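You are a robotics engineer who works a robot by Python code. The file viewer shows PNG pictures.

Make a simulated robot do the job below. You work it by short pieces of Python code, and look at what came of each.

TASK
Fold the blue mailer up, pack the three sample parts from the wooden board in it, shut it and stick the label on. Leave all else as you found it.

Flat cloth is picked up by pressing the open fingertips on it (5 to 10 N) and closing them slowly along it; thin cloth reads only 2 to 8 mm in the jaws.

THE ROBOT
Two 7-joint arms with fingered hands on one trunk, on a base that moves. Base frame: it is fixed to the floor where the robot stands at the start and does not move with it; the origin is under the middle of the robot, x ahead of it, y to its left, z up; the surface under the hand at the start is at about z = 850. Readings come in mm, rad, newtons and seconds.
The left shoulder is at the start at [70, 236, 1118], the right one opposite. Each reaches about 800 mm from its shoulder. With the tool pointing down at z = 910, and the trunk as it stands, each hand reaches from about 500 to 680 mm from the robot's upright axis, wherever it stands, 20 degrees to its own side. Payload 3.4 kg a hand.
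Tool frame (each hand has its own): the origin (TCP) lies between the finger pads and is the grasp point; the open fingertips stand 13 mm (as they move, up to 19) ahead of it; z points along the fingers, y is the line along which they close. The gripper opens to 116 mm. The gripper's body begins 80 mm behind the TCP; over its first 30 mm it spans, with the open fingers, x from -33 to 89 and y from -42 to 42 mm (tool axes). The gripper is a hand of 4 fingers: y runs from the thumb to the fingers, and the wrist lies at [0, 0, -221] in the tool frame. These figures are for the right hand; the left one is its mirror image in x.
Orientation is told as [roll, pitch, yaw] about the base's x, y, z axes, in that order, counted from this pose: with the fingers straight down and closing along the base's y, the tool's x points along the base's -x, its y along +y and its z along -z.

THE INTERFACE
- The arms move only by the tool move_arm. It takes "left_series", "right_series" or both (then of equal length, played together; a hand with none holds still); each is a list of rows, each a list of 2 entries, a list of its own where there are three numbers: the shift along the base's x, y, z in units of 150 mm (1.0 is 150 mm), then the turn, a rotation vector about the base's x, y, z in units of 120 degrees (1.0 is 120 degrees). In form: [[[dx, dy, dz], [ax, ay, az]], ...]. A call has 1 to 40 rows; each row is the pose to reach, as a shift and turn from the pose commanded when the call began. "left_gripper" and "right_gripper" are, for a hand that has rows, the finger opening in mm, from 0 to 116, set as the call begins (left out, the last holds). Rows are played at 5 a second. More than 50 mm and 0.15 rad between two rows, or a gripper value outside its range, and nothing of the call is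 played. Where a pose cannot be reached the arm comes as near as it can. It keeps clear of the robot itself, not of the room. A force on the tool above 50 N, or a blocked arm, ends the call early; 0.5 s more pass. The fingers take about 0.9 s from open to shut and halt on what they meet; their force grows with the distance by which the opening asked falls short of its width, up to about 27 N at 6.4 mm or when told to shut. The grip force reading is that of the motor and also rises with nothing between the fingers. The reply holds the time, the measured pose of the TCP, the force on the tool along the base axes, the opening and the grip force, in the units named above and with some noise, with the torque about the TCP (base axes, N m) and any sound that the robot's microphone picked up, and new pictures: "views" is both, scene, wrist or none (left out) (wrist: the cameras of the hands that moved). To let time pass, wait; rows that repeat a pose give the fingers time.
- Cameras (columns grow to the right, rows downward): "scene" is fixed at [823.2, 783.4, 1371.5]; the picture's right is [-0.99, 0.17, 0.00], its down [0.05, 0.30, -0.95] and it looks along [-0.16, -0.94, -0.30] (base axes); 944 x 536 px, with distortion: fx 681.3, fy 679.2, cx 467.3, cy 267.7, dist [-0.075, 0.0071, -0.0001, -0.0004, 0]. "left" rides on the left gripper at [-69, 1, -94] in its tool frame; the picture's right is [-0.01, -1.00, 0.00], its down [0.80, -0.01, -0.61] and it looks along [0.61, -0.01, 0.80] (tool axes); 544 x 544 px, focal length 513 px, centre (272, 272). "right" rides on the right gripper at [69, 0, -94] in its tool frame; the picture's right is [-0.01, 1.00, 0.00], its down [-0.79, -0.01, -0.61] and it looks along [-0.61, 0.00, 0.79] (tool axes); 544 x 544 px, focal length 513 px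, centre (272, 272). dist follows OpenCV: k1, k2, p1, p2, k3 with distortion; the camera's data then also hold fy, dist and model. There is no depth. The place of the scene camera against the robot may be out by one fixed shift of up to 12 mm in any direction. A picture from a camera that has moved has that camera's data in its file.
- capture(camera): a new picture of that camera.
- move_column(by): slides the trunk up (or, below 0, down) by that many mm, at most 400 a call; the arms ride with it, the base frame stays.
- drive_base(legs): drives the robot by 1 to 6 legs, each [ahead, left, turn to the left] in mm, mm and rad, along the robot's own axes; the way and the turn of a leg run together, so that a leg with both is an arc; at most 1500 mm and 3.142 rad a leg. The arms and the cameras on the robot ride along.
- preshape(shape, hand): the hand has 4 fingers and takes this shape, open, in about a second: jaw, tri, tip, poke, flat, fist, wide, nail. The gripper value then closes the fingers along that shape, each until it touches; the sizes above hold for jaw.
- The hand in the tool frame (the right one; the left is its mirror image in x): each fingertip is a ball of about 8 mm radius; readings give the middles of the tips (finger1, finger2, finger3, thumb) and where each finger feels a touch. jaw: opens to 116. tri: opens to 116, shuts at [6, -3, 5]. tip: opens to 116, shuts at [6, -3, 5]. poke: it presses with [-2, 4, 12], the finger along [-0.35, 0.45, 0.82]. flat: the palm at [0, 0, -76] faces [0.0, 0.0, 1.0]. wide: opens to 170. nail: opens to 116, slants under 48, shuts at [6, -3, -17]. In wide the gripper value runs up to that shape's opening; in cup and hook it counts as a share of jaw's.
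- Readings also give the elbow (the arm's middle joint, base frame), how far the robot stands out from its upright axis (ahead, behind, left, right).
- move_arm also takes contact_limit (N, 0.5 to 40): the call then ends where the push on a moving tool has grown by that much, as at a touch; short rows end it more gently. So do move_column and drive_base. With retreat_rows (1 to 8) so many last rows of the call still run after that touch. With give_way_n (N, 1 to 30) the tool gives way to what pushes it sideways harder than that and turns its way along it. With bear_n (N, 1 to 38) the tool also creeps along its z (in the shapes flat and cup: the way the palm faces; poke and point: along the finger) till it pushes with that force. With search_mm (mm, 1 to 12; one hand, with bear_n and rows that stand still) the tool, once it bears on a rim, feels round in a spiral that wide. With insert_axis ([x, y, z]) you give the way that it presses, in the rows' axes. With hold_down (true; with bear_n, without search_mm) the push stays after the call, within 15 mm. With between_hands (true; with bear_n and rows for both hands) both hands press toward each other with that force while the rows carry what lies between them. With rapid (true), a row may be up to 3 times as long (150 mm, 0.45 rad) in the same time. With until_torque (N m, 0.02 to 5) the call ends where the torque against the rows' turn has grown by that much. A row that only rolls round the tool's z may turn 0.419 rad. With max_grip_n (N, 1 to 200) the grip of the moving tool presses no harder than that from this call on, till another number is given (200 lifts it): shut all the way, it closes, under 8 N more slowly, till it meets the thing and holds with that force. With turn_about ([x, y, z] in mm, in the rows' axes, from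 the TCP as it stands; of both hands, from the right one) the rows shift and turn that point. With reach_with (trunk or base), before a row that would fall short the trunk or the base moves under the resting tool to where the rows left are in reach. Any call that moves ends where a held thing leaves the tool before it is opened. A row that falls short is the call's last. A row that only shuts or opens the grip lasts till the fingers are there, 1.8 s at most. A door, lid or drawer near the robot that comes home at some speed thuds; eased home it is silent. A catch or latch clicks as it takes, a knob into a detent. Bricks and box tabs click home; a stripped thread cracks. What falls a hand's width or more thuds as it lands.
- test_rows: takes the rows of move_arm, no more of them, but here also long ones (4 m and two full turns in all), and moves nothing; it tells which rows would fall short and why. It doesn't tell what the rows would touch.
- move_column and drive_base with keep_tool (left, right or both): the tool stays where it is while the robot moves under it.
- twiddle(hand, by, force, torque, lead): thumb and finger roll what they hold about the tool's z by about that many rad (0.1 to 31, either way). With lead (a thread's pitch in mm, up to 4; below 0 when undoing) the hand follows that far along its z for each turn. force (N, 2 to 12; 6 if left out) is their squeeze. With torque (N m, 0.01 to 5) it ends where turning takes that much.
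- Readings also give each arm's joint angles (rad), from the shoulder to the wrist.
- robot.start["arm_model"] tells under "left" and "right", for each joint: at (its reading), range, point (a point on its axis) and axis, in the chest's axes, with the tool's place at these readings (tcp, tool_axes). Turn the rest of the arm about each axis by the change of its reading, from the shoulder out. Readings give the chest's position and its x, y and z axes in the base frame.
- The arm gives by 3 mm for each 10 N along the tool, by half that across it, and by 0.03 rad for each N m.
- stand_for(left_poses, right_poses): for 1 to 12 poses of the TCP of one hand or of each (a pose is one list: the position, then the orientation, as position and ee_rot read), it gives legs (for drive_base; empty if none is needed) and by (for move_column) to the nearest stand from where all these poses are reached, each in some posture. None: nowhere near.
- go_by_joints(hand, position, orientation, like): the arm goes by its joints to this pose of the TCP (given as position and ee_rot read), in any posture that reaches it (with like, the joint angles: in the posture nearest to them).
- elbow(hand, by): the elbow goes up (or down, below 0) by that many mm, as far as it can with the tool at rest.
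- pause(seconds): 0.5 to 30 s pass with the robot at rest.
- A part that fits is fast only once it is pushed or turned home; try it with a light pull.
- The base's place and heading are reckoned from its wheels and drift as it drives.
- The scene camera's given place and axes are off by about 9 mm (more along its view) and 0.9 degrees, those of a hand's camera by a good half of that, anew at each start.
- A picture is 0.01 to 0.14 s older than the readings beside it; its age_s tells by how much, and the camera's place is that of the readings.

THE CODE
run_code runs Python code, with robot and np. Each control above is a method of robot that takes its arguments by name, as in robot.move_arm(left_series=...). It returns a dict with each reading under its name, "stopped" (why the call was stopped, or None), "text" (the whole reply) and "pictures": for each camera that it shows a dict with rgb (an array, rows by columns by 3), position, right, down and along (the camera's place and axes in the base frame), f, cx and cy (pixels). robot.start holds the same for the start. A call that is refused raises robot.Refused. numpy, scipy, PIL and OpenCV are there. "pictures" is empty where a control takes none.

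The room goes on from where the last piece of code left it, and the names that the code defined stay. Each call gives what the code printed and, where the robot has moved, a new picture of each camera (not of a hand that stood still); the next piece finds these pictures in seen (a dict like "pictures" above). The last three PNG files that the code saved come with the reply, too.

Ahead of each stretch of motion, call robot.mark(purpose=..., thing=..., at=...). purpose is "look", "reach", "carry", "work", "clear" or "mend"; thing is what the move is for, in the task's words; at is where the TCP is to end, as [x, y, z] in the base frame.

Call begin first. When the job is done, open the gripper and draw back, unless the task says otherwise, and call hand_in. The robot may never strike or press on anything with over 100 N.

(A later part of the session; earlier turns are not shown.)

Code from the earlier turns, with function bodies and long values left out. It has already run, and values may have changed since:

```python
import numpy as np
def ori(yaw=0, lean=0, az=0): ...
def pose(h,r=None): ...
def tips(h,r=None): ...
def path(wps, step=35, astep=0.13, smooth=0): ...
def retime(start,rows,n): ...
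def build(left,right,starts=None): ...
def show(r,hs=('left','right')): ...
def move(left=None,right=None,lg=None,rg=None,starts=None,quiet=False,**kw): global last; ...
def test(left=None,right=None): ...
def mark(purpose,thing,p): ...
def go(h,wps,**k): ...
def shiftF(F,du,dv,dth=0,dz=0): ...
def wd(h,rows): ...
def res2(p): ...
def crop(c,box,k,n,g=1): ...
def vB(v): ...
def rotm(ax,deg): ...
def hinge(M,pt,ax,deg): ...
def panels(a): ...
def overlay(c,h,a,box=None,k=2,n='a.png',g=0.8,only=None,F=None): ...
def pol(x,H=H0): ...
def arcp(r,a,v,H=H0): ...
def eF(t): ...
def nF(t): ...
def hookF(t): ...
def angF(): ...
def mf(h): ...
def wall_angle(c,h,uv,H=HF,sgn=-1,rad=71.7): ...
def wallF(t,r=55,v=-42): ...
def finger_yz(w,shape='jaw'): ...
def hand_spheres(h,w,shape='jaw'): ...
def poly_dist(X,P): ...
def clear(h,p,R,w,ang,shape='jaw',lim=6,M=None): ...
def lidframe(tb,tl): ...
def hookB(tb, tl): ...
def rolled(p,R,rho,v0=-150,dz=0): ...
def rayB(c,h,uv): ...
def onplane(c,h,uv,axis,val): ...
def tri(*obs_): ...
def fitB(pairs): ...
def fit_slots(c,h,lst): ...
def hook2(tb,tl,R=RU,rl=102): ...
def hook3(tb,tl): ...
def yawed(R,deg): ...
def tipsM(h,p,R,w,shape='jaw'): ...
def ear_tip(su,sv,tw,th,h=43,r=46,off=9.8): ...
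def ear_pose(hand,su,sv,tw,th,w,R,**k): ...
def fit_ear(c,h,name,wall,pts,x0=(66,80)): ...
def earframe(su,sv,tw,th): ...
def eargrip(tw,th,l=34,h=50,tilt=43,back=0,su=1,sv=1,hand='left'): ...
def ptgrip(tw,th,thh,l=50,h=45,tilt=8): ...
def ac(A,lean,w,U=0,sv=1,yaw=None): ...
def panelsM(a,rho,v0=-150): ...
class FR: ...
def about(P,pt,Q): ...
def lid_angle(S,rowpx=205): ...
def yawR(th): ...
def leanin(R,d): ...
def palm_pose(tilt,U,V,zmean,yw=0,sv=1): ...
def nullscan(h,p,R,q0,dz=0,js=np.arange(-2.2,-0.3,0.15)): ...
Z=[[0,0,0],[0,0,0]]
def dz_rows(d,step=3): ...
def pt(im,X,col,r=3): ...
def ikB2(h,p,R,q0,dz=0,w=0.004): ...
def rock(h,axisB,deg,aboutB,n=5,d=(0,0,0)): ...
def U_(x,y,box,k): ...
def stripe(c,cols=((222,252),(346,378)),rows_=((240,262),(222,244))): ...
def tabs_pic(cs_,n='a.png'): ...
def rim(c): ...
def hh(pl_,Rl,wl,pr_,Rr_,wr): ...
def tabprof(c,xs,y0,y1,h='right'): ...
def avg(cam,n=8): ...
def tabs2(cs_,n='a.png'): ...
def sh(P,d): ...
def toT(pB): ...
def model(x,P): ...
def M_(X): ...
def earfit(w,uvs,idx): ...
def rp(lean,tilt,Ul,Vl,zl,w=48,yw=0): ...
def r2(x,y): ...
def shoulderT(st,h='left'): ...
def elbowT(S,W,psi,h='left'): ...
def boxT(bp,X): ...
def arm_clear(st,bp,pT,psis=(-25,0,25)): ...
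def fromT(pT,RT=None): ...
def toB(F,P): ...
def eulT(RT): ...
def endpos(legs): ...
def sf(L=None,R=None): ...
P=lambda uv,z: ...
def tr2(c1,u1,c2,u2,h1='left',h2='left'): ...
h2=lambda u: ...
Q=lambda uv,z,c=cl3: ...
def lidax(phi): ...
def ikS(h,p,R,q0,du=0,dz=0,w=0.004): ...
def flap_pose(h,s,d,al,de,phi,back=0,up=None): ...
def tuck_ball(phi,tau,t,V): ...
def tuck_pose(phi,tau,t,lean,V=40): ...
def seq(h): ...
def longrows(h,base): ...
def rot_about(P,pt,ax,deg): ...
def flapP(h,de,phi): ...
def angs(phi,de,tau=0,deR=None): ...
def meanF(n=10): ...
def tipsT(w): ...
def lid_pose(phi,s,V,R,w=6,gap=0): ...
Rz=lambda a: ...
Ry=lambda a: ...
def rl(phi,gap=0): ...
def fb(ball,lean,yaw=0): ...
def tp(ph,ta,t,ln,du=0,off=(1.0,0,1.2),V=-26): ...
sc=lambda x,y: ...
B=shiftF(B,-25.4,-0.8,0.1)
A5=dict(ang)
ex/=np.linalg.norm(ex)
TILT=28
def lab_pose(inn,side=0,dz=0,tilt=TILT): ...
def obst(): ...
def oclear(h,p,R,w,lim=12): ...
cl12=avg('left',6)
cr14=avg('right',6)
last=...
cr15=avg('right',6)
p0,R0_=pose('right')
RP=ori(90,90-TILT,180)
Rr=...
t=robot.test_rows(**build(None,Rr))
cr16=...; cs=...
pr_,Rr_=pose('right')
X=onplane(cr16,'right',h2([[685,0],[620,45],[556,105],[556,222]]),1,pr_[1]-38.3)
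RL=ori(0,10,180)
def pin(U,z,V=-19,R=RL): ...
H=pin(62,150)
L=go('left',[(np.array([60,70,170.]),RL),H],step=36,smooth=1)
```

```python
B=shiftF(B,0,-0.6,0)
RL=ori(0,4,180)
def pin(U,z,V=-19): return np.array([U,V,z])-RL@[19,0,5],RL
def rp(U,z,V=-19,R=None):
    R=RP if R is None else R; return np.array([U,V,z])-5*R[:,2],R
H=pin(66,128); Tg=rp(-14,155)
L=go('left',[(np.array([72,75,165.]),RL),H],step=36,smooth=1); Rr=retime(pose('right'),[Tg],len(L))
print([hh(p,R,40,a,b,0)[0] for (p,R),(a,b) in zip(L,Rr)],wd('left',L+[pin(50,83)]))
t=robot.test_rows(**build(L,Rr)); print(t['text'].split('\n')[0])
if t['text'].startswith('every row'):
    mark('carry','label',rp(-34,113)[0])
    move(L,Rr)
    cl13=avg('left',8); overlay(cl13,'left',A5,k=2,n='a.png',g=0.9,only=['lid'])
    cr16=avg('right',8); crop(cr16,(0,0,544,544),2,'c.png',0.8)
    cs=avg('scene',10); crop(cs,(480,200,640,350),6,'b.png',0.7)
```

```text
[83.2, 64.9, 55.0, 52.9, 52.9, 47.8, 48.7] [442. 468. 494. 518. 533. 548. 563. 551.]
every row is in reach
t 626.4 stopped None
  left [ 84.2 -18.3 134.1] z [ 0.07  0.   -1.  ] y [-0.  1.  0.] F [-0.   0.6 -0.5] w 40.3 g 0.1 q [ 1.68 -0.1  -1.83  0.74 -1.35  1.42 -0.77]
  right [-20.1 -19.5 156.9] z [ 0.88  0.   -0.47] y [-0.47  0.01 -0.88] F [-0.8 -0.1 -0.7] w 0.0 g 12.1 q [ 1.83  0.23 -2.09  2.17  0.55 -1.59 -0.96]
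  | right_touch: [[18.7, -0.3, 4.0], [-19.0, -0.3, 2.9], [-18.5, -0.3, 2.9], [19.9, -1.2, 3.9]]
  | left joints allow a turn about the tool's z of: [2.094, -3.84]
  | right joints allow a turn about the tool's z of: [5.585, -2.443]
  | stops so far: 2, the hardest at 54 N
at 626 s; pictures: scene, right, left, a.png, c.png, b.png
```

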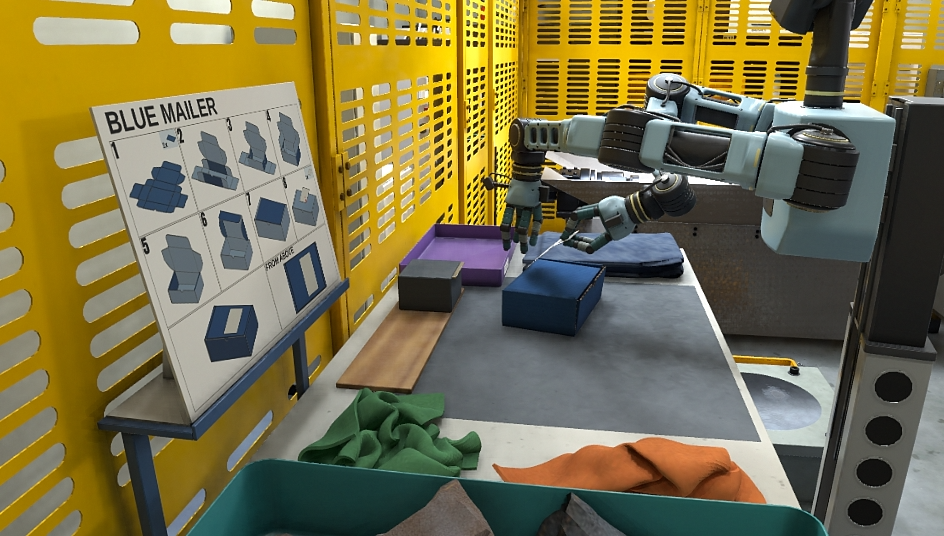

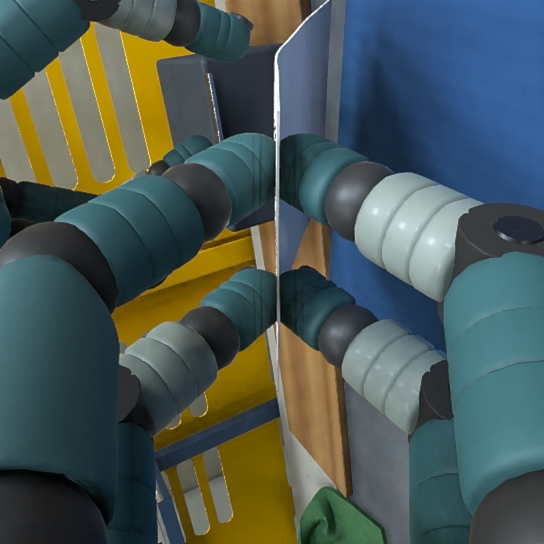

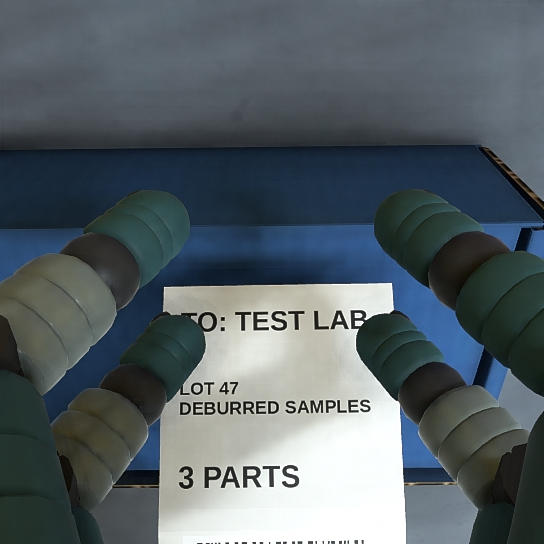

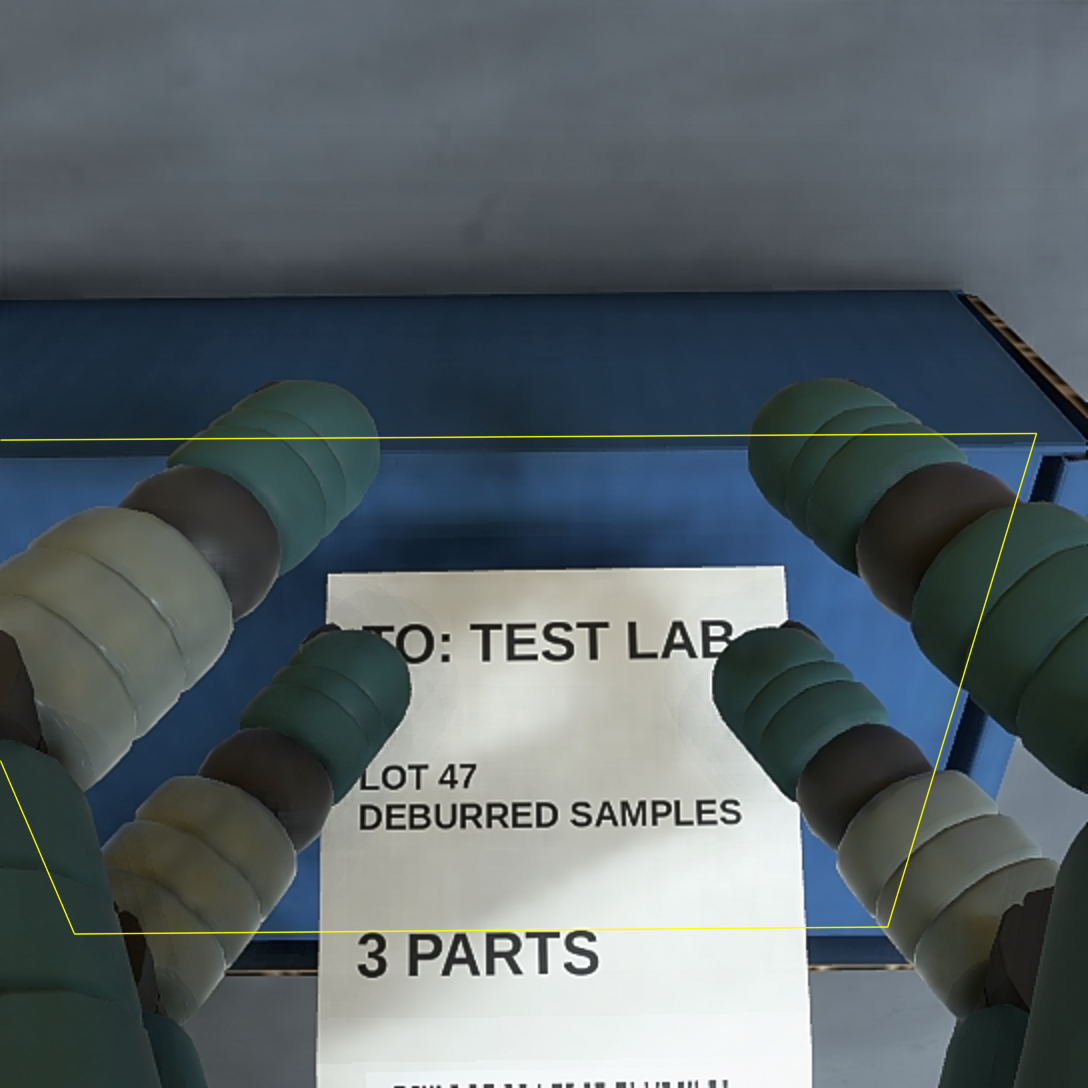

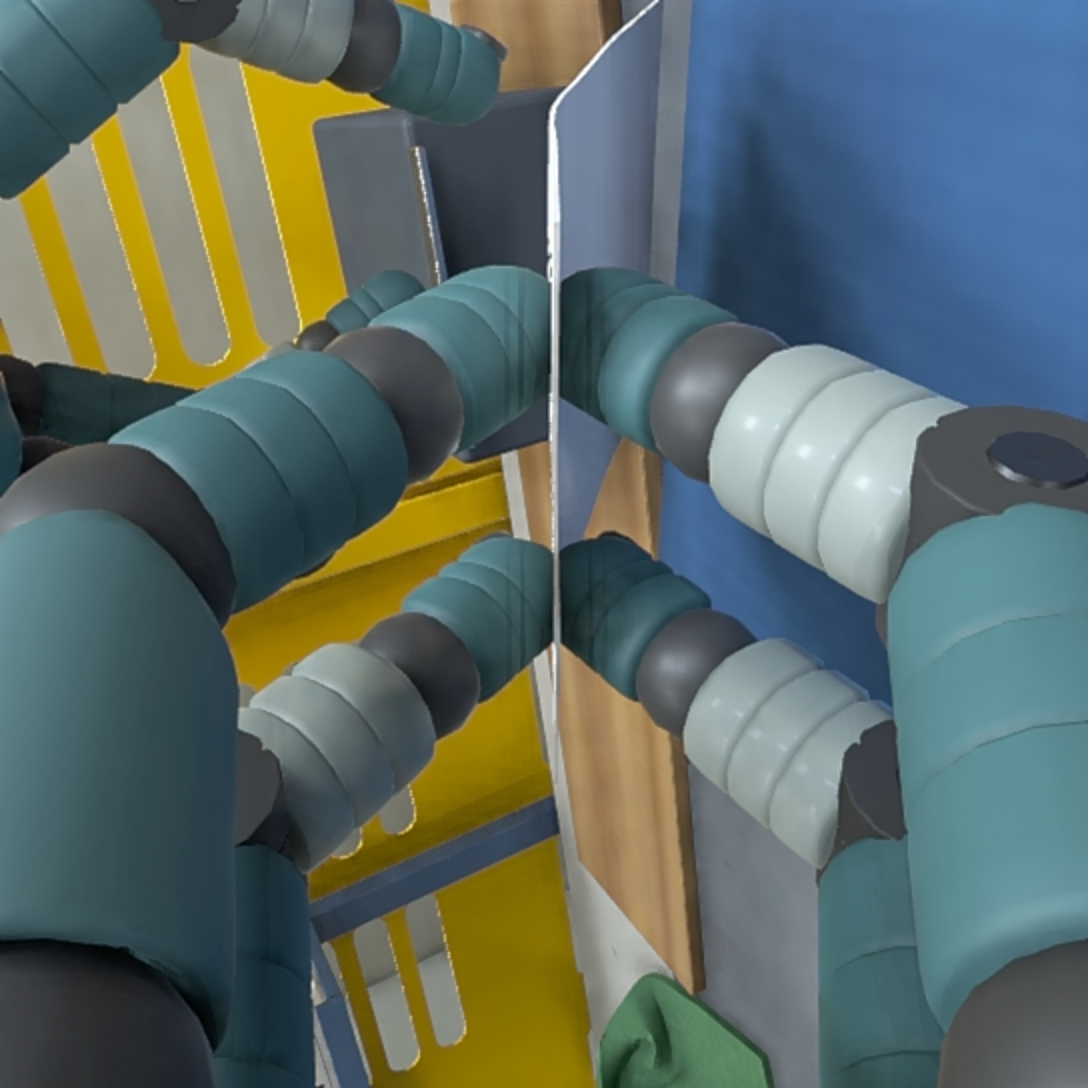

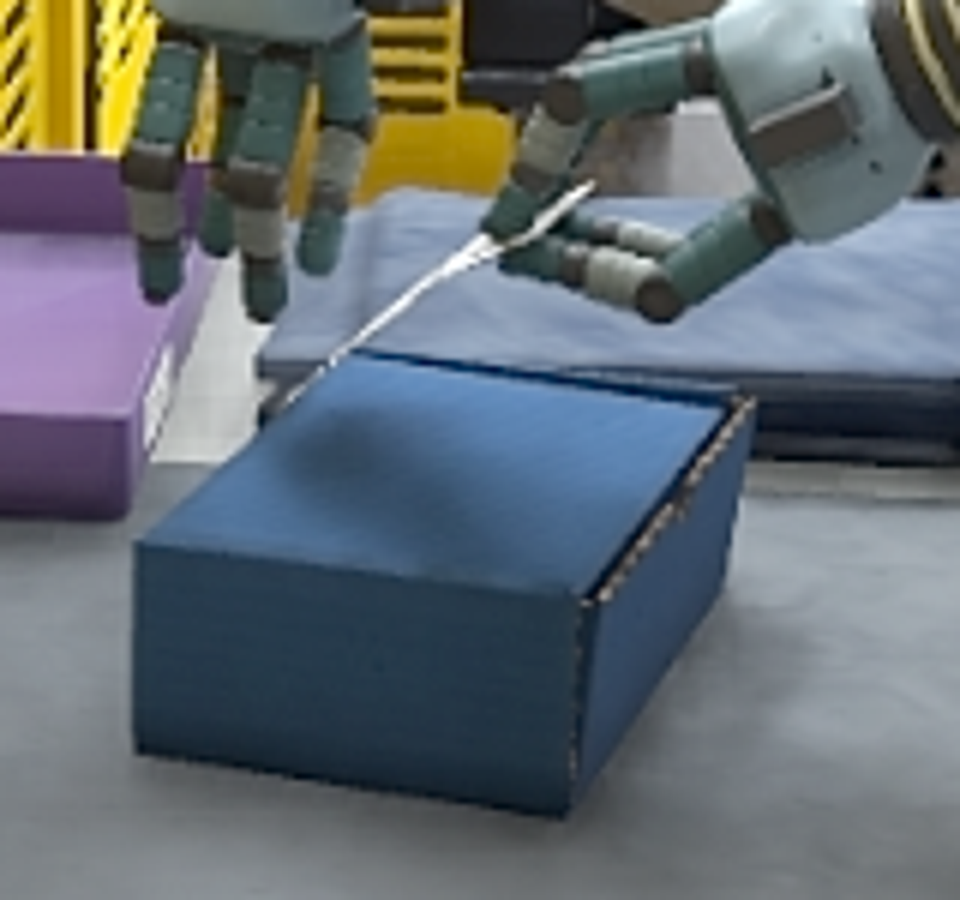

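```python
for z in(84,88,92,96):
    X=onplane(cl13,'left',h2([[328,574],[784,566]]),2,z); print(z,X.round(1).tolist(),np.linalg.norm(X[0]-X[1]).round(1),X.mean(0).round(1))
print('tri',tri((cl13,'left',h2([[784,566]])),(cr16,'right',h2([[660,0]]))))
print('scene far-left',tri((cl13,'left',h2([[328,574]])),(cs,'scene',np.array([[480+283/6,200+405/6]]))))
print('lid rear edge',onplane(cl13,'left',h2([[5,456],[560,450],[1040,444]]),2,75).round(1),'foot',onplane(cl13,'left',h2([[5,300],[955,290]]),2,2).round(1))
print('lid right edge',onplane(cl13,'left',h2([[1042,458],[948,770]]),2,73).round(1),'lid front',onplane(cl13,'left',h2([[270,940],[850,935]]),2,71).round(1))
print('label width at dispenser',np.linalg.norm(np.diff(onplane(cr14,'right',h2([[634,214],[607,765]]),2,85.3),axis=0)).round(1),onplane(cr14,'right',h2([[634,214],[607,765],[264,4]]),2,85.3).round(1))
```

```text
84 [[53.6, 21.9, 84.0], [54.6, -58.2, 84.0]] 80.2 [ 54.1 -18.1  84. ]
88 [[56.4, 20.9, 88.0], [57.4, -57.1, 88.0]] 78.0 [ 56.9 -18.1  88. ]
92 [[59.2, 19.9, 92.0], [60.1, -55.9, 92.0]] 75.9 [ 59.7 -18.   92. ]
96 [[62.0, 18.9, 96.0], [62.9, -54.8, 96.0]] 73.7 [ 62.4 -17.9  96. ]
tri (array([ 60.4, -55.1,  92.6]), [0.7, 0.7])
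scene far-left (array([57.6, 20.4, 90.1]), [0.2, 0.7])
lid rear edge [[  72.6   77.    75. ]
 [  73.1  -19.    75. ]
 [  73.7 -102.    75. ]] foot [[  74.2  107.9    2. ]
 [  75.3 -112.     2. ]]
lid right edge [[  69.8 -104.2   73. ]
 [  -7.3 -104.1   73. ]] lid front [[-67.4  53.1  71. ]
 [-67.4 -92.8  71. ]]
label width at dispenser 75.9 [[175.4  13.8  85.3]
 [157.6  87.6  85.3]
 [292.3  44.2  85.3]]
at 626 s; pictures: none, as the robot has not moved
```

```python
pr_,Rn=pose('right'); pc=pr_+5*Rn[:,2]; print(pc.round(1))
Vt=pc[1]-1.3
Rr=[rp(-16.4,144,Vt,Rn),rp(-16.6,138,Vt,Rn),rp(-25.5,130,Vt,Rn),rp(-31.2,122,Vt,Rn),rp(-34.5,115.5,Vt,Rn),rp(-35.3,113,Vt,Rn)]
print(list(clear('right',*Rr[-1],14,A5,lim=20).items())[:3])
L=retime(pose('left'),[pin(54,104,-19.4)],len(Rr))
move(L,Rr)
cl13=avg('left',8); overlay(cl13,'left',A5,k=2,n='a.png',g=0.9,only=['lid'])
cs=avg('scene',10); crop(cs,(480,200,640,350),6,'b.png',0.7)
```

```text
[-15.7 -19.5 154.5]
[('f1l/front', 10.7), ('f2l/front', 11.0), ('f1p/front', 14.1)]
t 628.2 stopped None
  left [ 73.5 -19.8 110.9] z [ 0.07  0.   -1.  ] y [-0.  1.  0.] F [0.1 0.2 0.4] w 40.3 g 0.2 q [ 1.66 -0.06 -1.85  0.85 -1.38  1.37 -0.71]
  right [-40.1 -20.9 114.5] z [ 0.88 -0.   -0.48] y [-0.48  0.   -0.88] F [ 0.6 -0.4 -0.1] w 1.2 g 11.5 q [ 1.74  0.17 -2.16  2.16  0.47 -1.64 -0.87]
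  | right_touch: [[19.8, 0.7, 4.2], [-18.3, 0.0, 3.5], [-18.4, 0.0, 2.9], [19.2, -0.8, 2.8]]
  | left joints allow a turn about the tool's z of: [2.269, -3.84]
  | right joints allow a turn about the tool's z of: [5.411, -2.094]
  | stops so far: 2, the hardest at 54 N
at 628 s; pictures: scene, right, left, a.png, b.png
```

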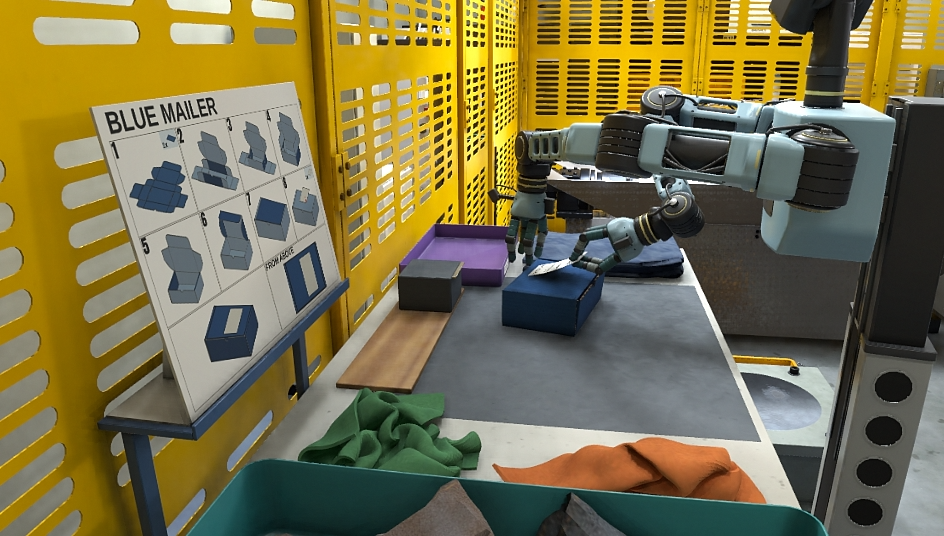

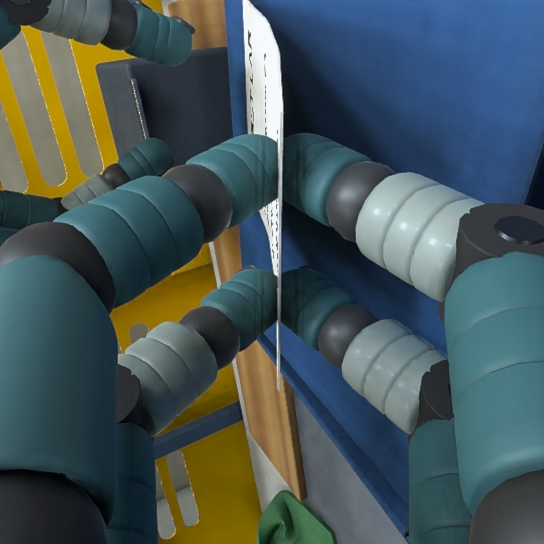

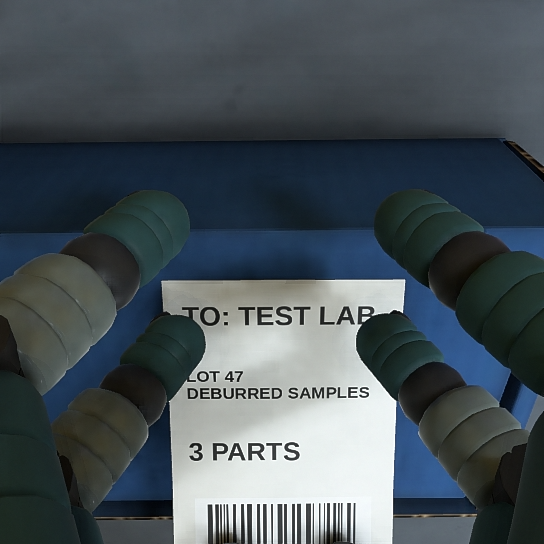

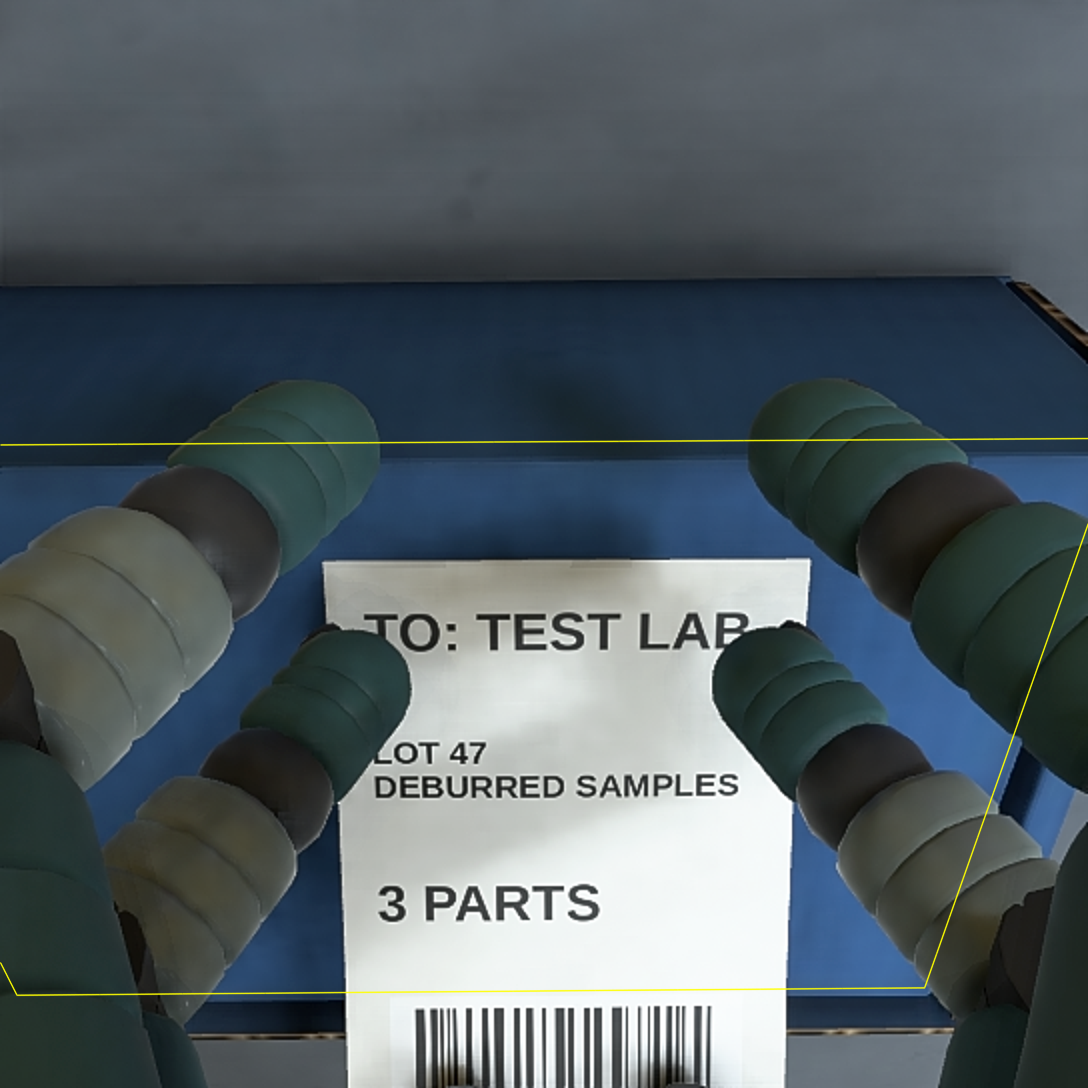

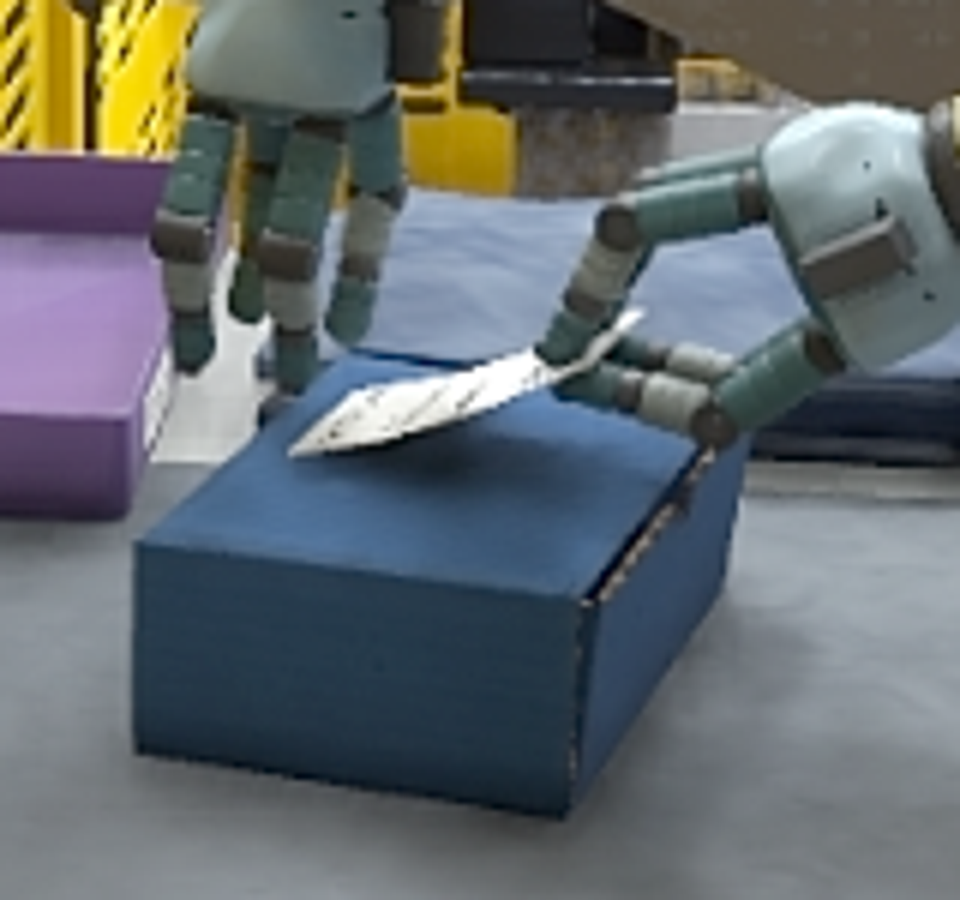

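```python
X=onplane(cl13,'left',h2([[323,561],[810,559]]),2,74.8); print(X.round(1),np.linalg.norm(X[0]-X[1]).round(1),X.mean(0).round(1))
E=onplane(cl13,'left',h2([[5,466],[560,460],[1080,455]]),2,75); print(E.round(1))
m=X.mean(0)
if abs(E[1,0]-m[0]-14.8)<3 and abs(m[1]+19.4)<3:
    L=[pin(m[0]-9,92,m[1]),pin(m[0]-9,76,m[1])]
    mark('work','label',pin(m[0]-9,83,m[1])[0])
    move(left=L,contact_limit=8); show(last,['right']); print(np.round(tips('left'),1).tolist())
    cs=avg('scene',10); crop(cs,(480,200,640,350),6,'b.png',0.7)
```

```text
[[ 54.9  17.8  74.8]
 [ 54.7 -58.6  74.8]] 76.4 [ 54.8 -20.4  74.8]
[[ 72.3  62.4  75. ]
 [ 72.7 -19.2  75. ]
 [ 73.  -95.8  75. ]]
at 628 s; pictures: none, as the robot has not moved
```

```python
pr_,Rn=pose('right')
move([pin(50,95,-19.4),pin(50,91,-19.4)],[(pr_+[2.2,0.7,0],Rn),(pr_+[3.3,1.0,0],Rn)])
cl13=avg('left',8); crop(cl13,(0,0,544,544),2,'a.png',0.9)
```

```text
t 629.0 stopped None
  left [ 67.5 -20.4  97. ] z [ 0.06 -0.   -1.  ] y [ 0.  1. -0.] F [ 0.1  0.1 -0.2] w 40.3 g 0.0 q [ 1.64 -0.05 -1.86  0.87 -1.38  1.35 -0.7 ]
  right [-34.6 -20.2 114.3] z [ 0.88 -0.   -0.48] y [-0.48  0.   -0.88] F [-0.  -0.9  0.5] w 0.8 g 11.7 q [ 1.74  0.17 -2.16  2.15  0.47 -1.63 -0.88]
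  | right_touch: [[18.9, 1.0, 4.0], [-19.0, -0.5, 3.4], [-19.1, 0.4, 3.4], [18.8, -0.7, 3.0]]
  | left joints allow a turn about the tool's z of: [2.269, -3.665]
  | right joints allow a turn about the tool's z of: [5.411, -2.094]
  | stops so far: 2, the hardest at 54 N
at 629 s; pictures: scene, right, left, a.png
```

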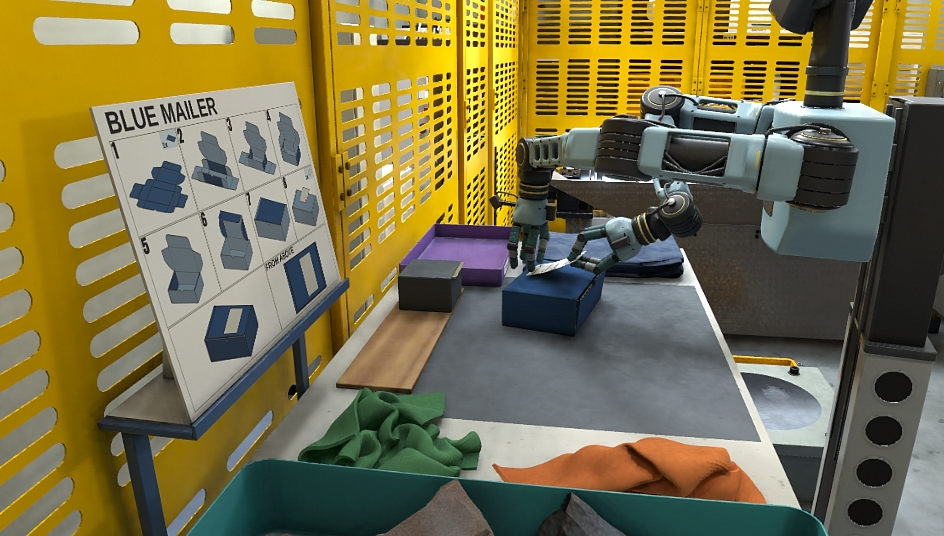

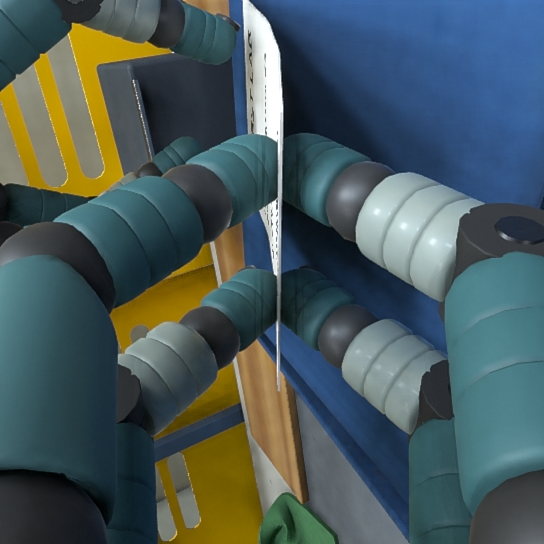

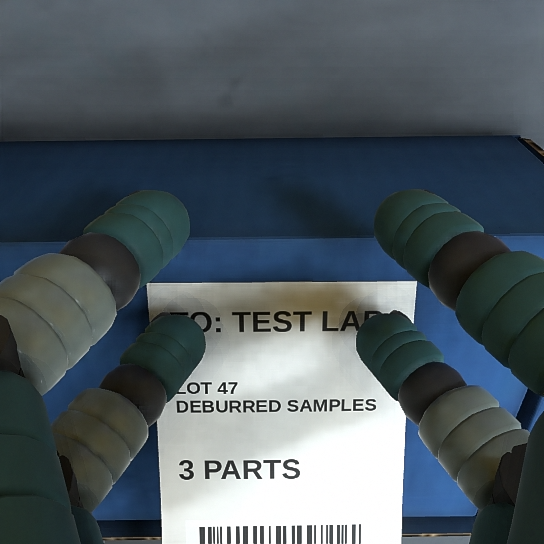

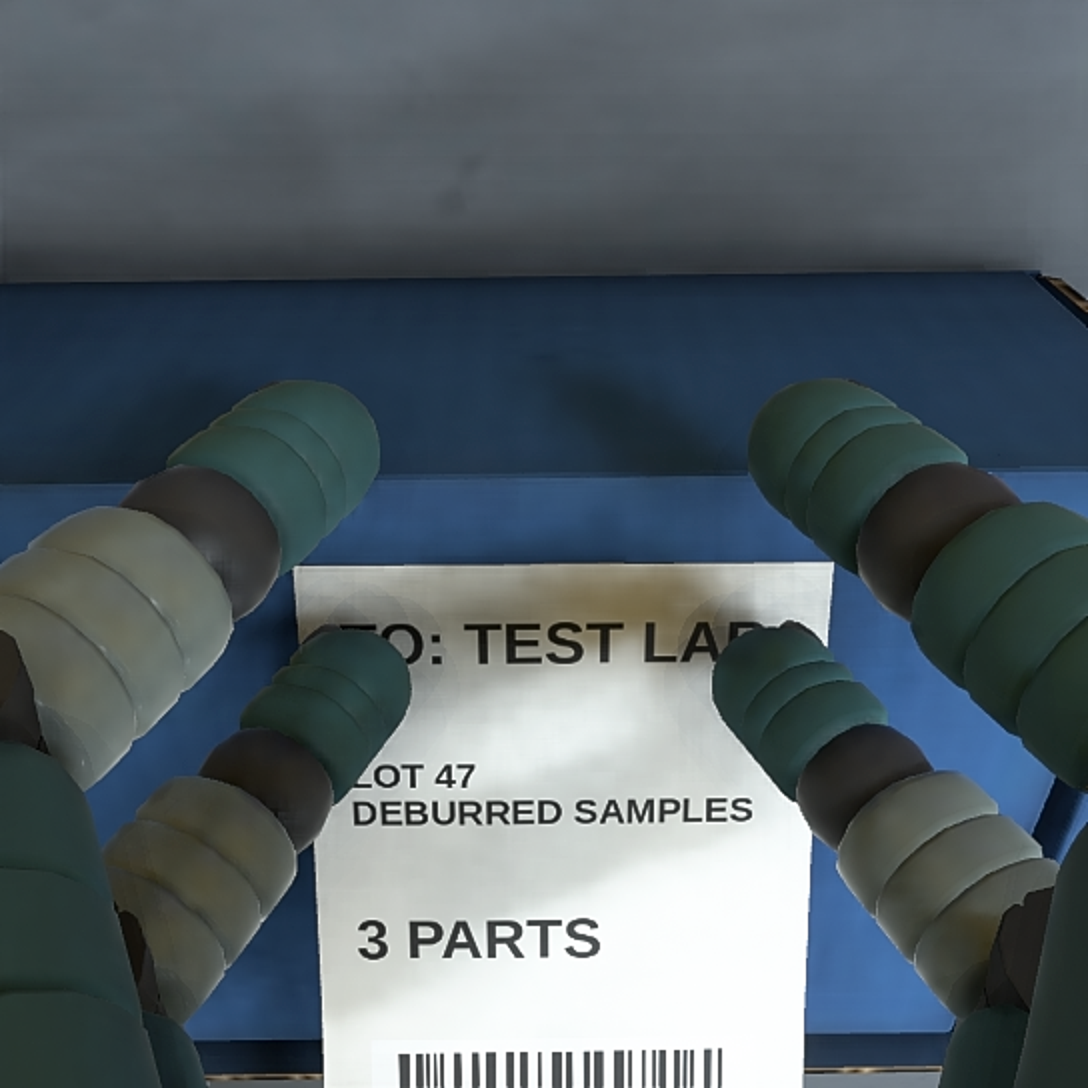

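```python
X=onplane(cl13,'left',h2([[293,566],[833,562]]),2,74.8); m=X.mean(0); print(X.round(1),m.round(1))
E=onplane(cl13,'left',h2([[5,485],[560,477],[1080,470]]),2,75); print(E.round(1),E[1,0]-m[0])
mark('work','label',pin(50,83,-19.4)[0])
p0,R0_=pose('left')
move(left=[(p0+[0,0,-6],R0_),(p0+[0,0,-10],R0_),(p0+[0,0,-12.5],R0_),(p0+[0,0,-12.5],R0_)]); show(last,['right']); print(np.round(tips('left'),1).tolist())
cs=avg('scene',10); crop(cs,(480,200,640,350),6,'b.png',0.7)
```

```text
[[ 58.3  18.1  74.8]
 [ 58.3 -58.5  74.8]] [ 58.3 -20.2  74.8]
[[ 72.   54.6  75. ]
 [ 72.6 -19.6  75. ]
 [ 73.2 -89.3  75. ]] 14.339861474367453
t 629.9 stopped None
  left [ 67.2 -19.9  89.3] z [ 0.06  0.   -1.  ] y [-0.  1.  0.] F [-0.6 -0.4 13.3] w 40.6 g 0.0 q [ 1.62 -0.06 -1.86  0.86 -1.39  1.34 -0.7 ]
  | left_touch: [-, [22.7, 30.1, 13.2], [22.3, -30.6, 12.8], -]
  | right_touch: [[18.8, 1.1, 3.8], [-19.1, -0.1, 4.0], [-19.0, -0.9, 3.0], [19.0, 0.4, 3.2]]
  | left joints allow a turn about the tool's z of: [2.269, -3.665]
  | stops so far: 2, the hardest at 54 N
t 629.9 stopped None
  right [-34.8 -19.4 114.2] z [ 0.88 -0.   -0.48] y [-0.48  0.01 -0.88] F [ 3.4 -0.2 -3.2] w 0.0 g 12.3 q [ 1.74  0.17 -2.16  2.14  0.46 -1.62 -0.88]
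  | left_touch: [-, [22.7, 30.1, 13.2], [22.3, -30.6, 12.8], -]
  | right_touch: [[18.8, 1.1, 3.8], [-19.1, -0.1, 4.0], [-19.0, -0.9, 3.0], [19.0, 0.4, 3.2]]
  | left joints allow a turn about the tool's z of: [2.269, -3.665]
  | stops so far: 2, the hardest at 54 N
[[86.8, 8.7, 84.6], [48.0, 8.1, 84.4], [48.3, -47.8, 84.0], [86.2, -48.2, 86.5]]
at 630 s; pictures: scene, left, b.png
```

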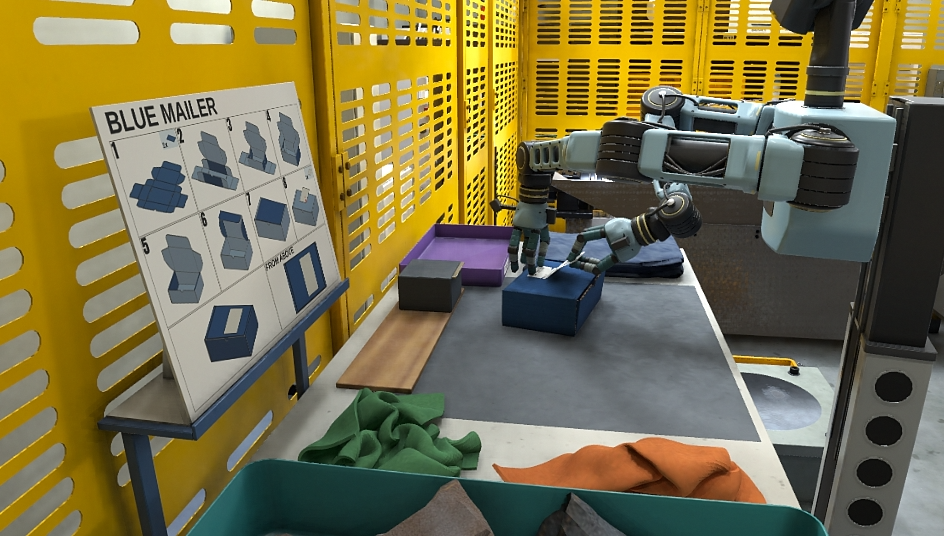

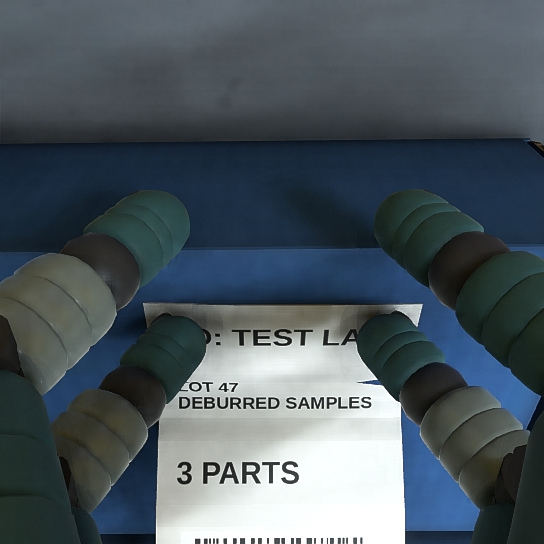

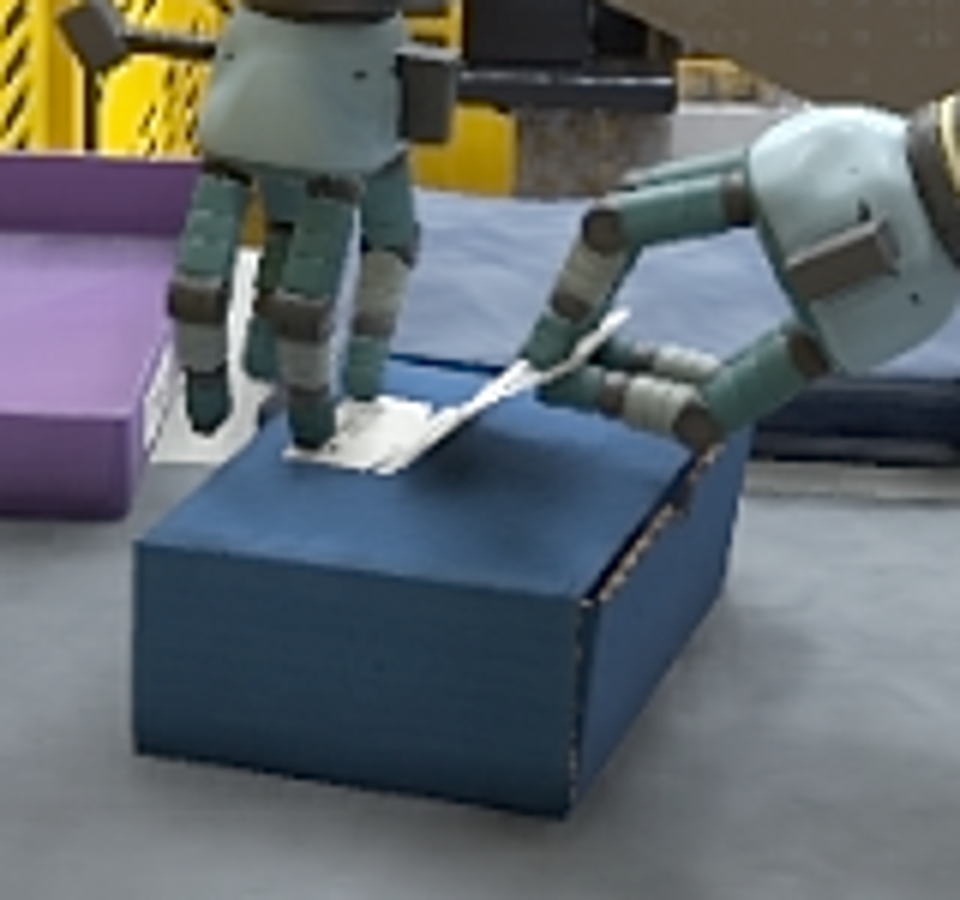

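```python
print(Z)
print(pose('left')[0],pose('right')[0])
from PIL import Image
cs=avg('scene',4); cl=avg('left',3); cr=avg('right',3)
for n,c in (('s',cs),('l',cl),('r',cr)):
    Image.fromarray(np.clip(c['rgb'],0,255).astype(np.uint8)).save(f'now_{n}.png')
```

```text
[[0, 0, 0], [0, 0, 0]]
[ 67.18999604 -19.88859115  89.3       ] [-34.82165321 -19.36569798 114.2       ]
at 630 s; pictures: now_s.png, now_l.png, now_r.png
```

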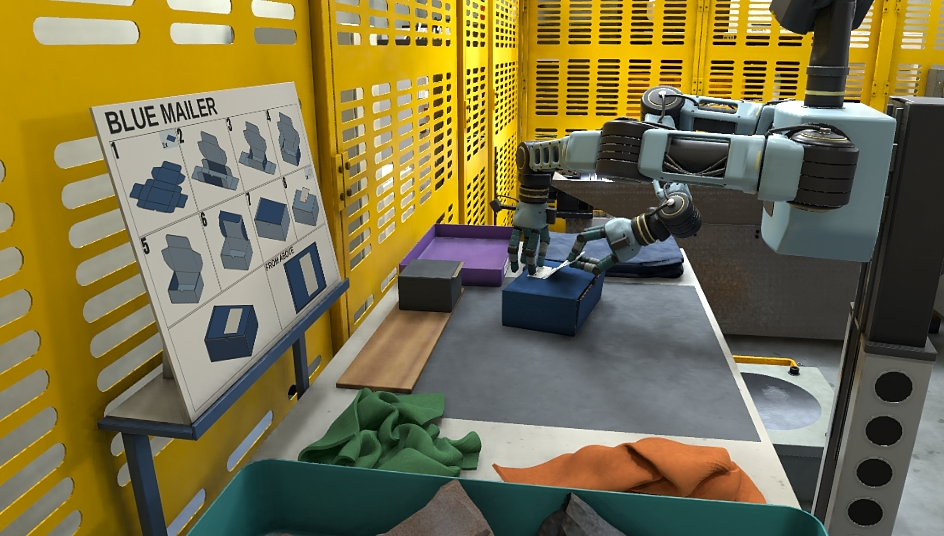

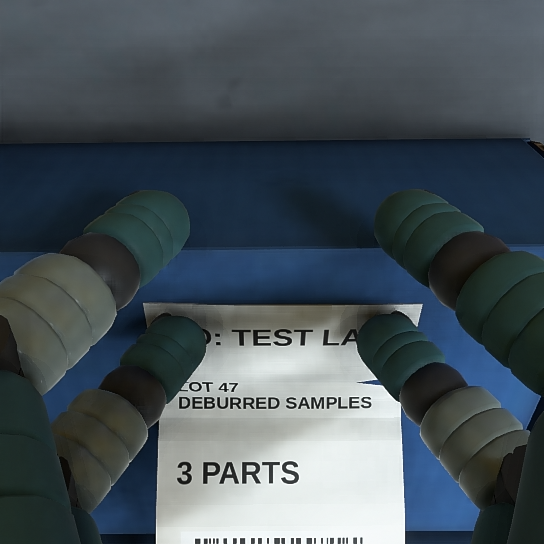

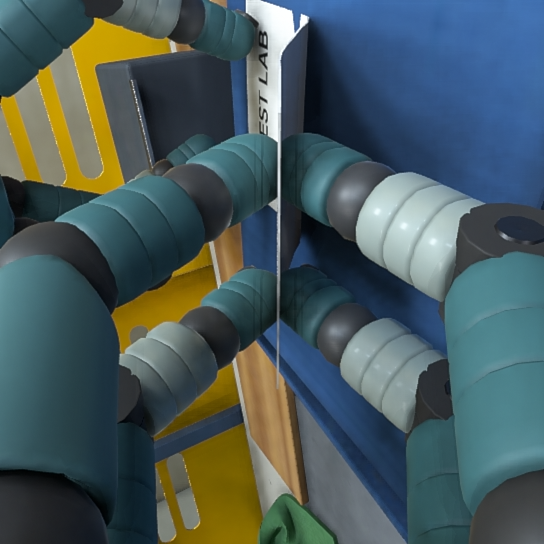

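```python
p,R=pose('right'); print(p,R.round(2))
zt=R[:,2]
wps=[(p-28*zt,R),(np.array([-85,-70,150]),ori(90,52,185)),(np.array([-95,-170,185]),ori(80,35,190))]
rows=go('right',wps,step=22,astep=0.1,smooth=True)
print(len(rows)); print(wd('right',rows))
pl,Rl=pose('left')
for q,Rq in rows:
    print(q.round(0),hh(pl,Rl,40,q,Rq,14),clear('right',q,Rq,14,A5,lim=15))
test(None,rows)
for U in (20,-10,-33):
    print(U,hh([U,-20,88],ori(0),40,rows[-1][0],rows[-1][1],14))
print(last['left_joint angles'],last['right_joint angles'])
print(np.array(last['left_fingertips']).round(1)); print(tips('left').round(1))
```

```text
[-34.82165321 -19.36569798 114.2       ] [[-0.   -0.48  0.88]
 [-1.    0.01 -0.  ]
 [-0.   -0.88 -0.48]]
9
[313. 291. 267. 245. 230. 220. 214. 211. 213.]
[-52. -23. 124.] (57.7, 'box', 'f3l') {}
[-65. -33. 133.] (64.1, 'box', 'f3l') {}
[-75. -50. 141.] (70.3, 'box', 'f3l') {}
[-82. -69. 149.] (78.7, 'box', 'f3l') {}
[-87. -88. 156.] (87.5, 'box', 'f3l') {}
[ -89. -109.  164.] (98.4, 'box', 'f3t') {}
[ -91. -129.  171.] (111.0, 'body', 'f3t') {}
[ -93. -150.  178.] (122.7, 'body', 'f3t') {}
[ -95. -170.  185.] (136.2, 'body', 'f3t') {}
TEST right hand would fall short: row 5, 6, 7, 8, 9 (row 5: joint 4 at its end (1 is at the shoulder); short by 10.0 mm and 0.035 rad; the last pose is in reach with the trunk moved by -100.0 mm; with reach_with the robot looks for a place from which the rows are in reach)
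right fingertips at the last pose, as now bent (base frame): [[239.0, -574.0, 1025.0], [263.0, -546.0, 1033.0], [269.0, -553.0, 1040.0], [245.0, -581.0, 1032.0]]
20 (108.6, 'body', 'f3t')
-10 (93.5, 'body', 'f3t')
-33 (84.2, 'f3p', 'f2t')
[1.621, -0.058, -1.861, 0.857, -1.386, 1.344, -0.7] [1.737, 0.173, -2.164, 2.142, 0.464, -1.625, -0.878]
[[-19.4  28.5   5.9]
 [ 19.4  28.    3.8]
 [ 19.2 -27.9   4.1]
 [-18.7 -28.4   3.9]]
[[ 86.8   8.7  84.6]
 [ 48.    8.1  84.4]
 [ 48.3 -47.8  84. ]
 [ 86.2 -48.2  86.5]]
at 630 s; pictures: scene
```

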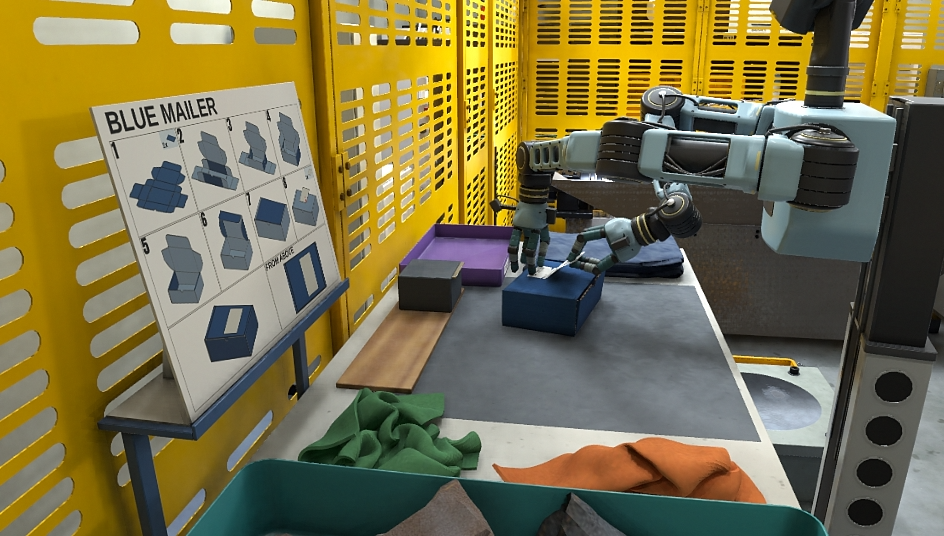

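```python
wps=[(p-27*zt,R),(np.array([-55,-70,145]),ori(90,50,178)),(np.array([-25,-190,175]),ori(85,25,180))]
rows=go('right',wps,step=24,astep=0.1,smooth=1)
print(len(rows)); print(wd('right',rows))
for q,Rq in rows:
    print(q.round(0),hh(pl,Rl,40,q,Rq,14),clear('right',q,Rq,14,A5,lim=15))
test(None,rows)
for U in (20,-10,-33):
    print(U,hh([U,-20,88],ori(0),40,rows[-1][0],rows[-1][1],14))
```

```text
9
[313. 297. 285. 277. 275. 278. 285. 297. 313.]
[-51. -24. 125.] (55.9, 'box', 'f3l') {}
[-56. -38. 133.] (54.6, 'box', 'f3l') {}
[-55. -59. 141.] (51.3, 'box', 'f3l') {}
[-52. -81. 147.] (53.3, 'box', 'f3l') {}
[ -47. -103.  153.] (60.4, 'body', 'f3l') {}
[ -41. -125.  159.] (64.4, 'body', 'f3l') {}
[ -36. -146.  164.] (75.0, 'body', 'f3l') {}
[ -30. -168.  170.] (89.4, 'f3p', 'f3t') {}
[ -25. -190.  175.] (105.2, 'f3p', 'f3t') {}
TEST every row is in reach
right fingertips at the last pose, as now bent (base frame): [[285.0, -631.0, 1019.0], [308.0, -601.0, 1020.0], [316.0, -608.0, 1026.0], [292.0, -637.0, 1024.0]]
20 (91.5, 'f3p', 'f2t')
-10 (82.4, 'wrist', 'box')
-33 (75.0, 'wrist', 'box')
at 630 s; pictures: scene
```

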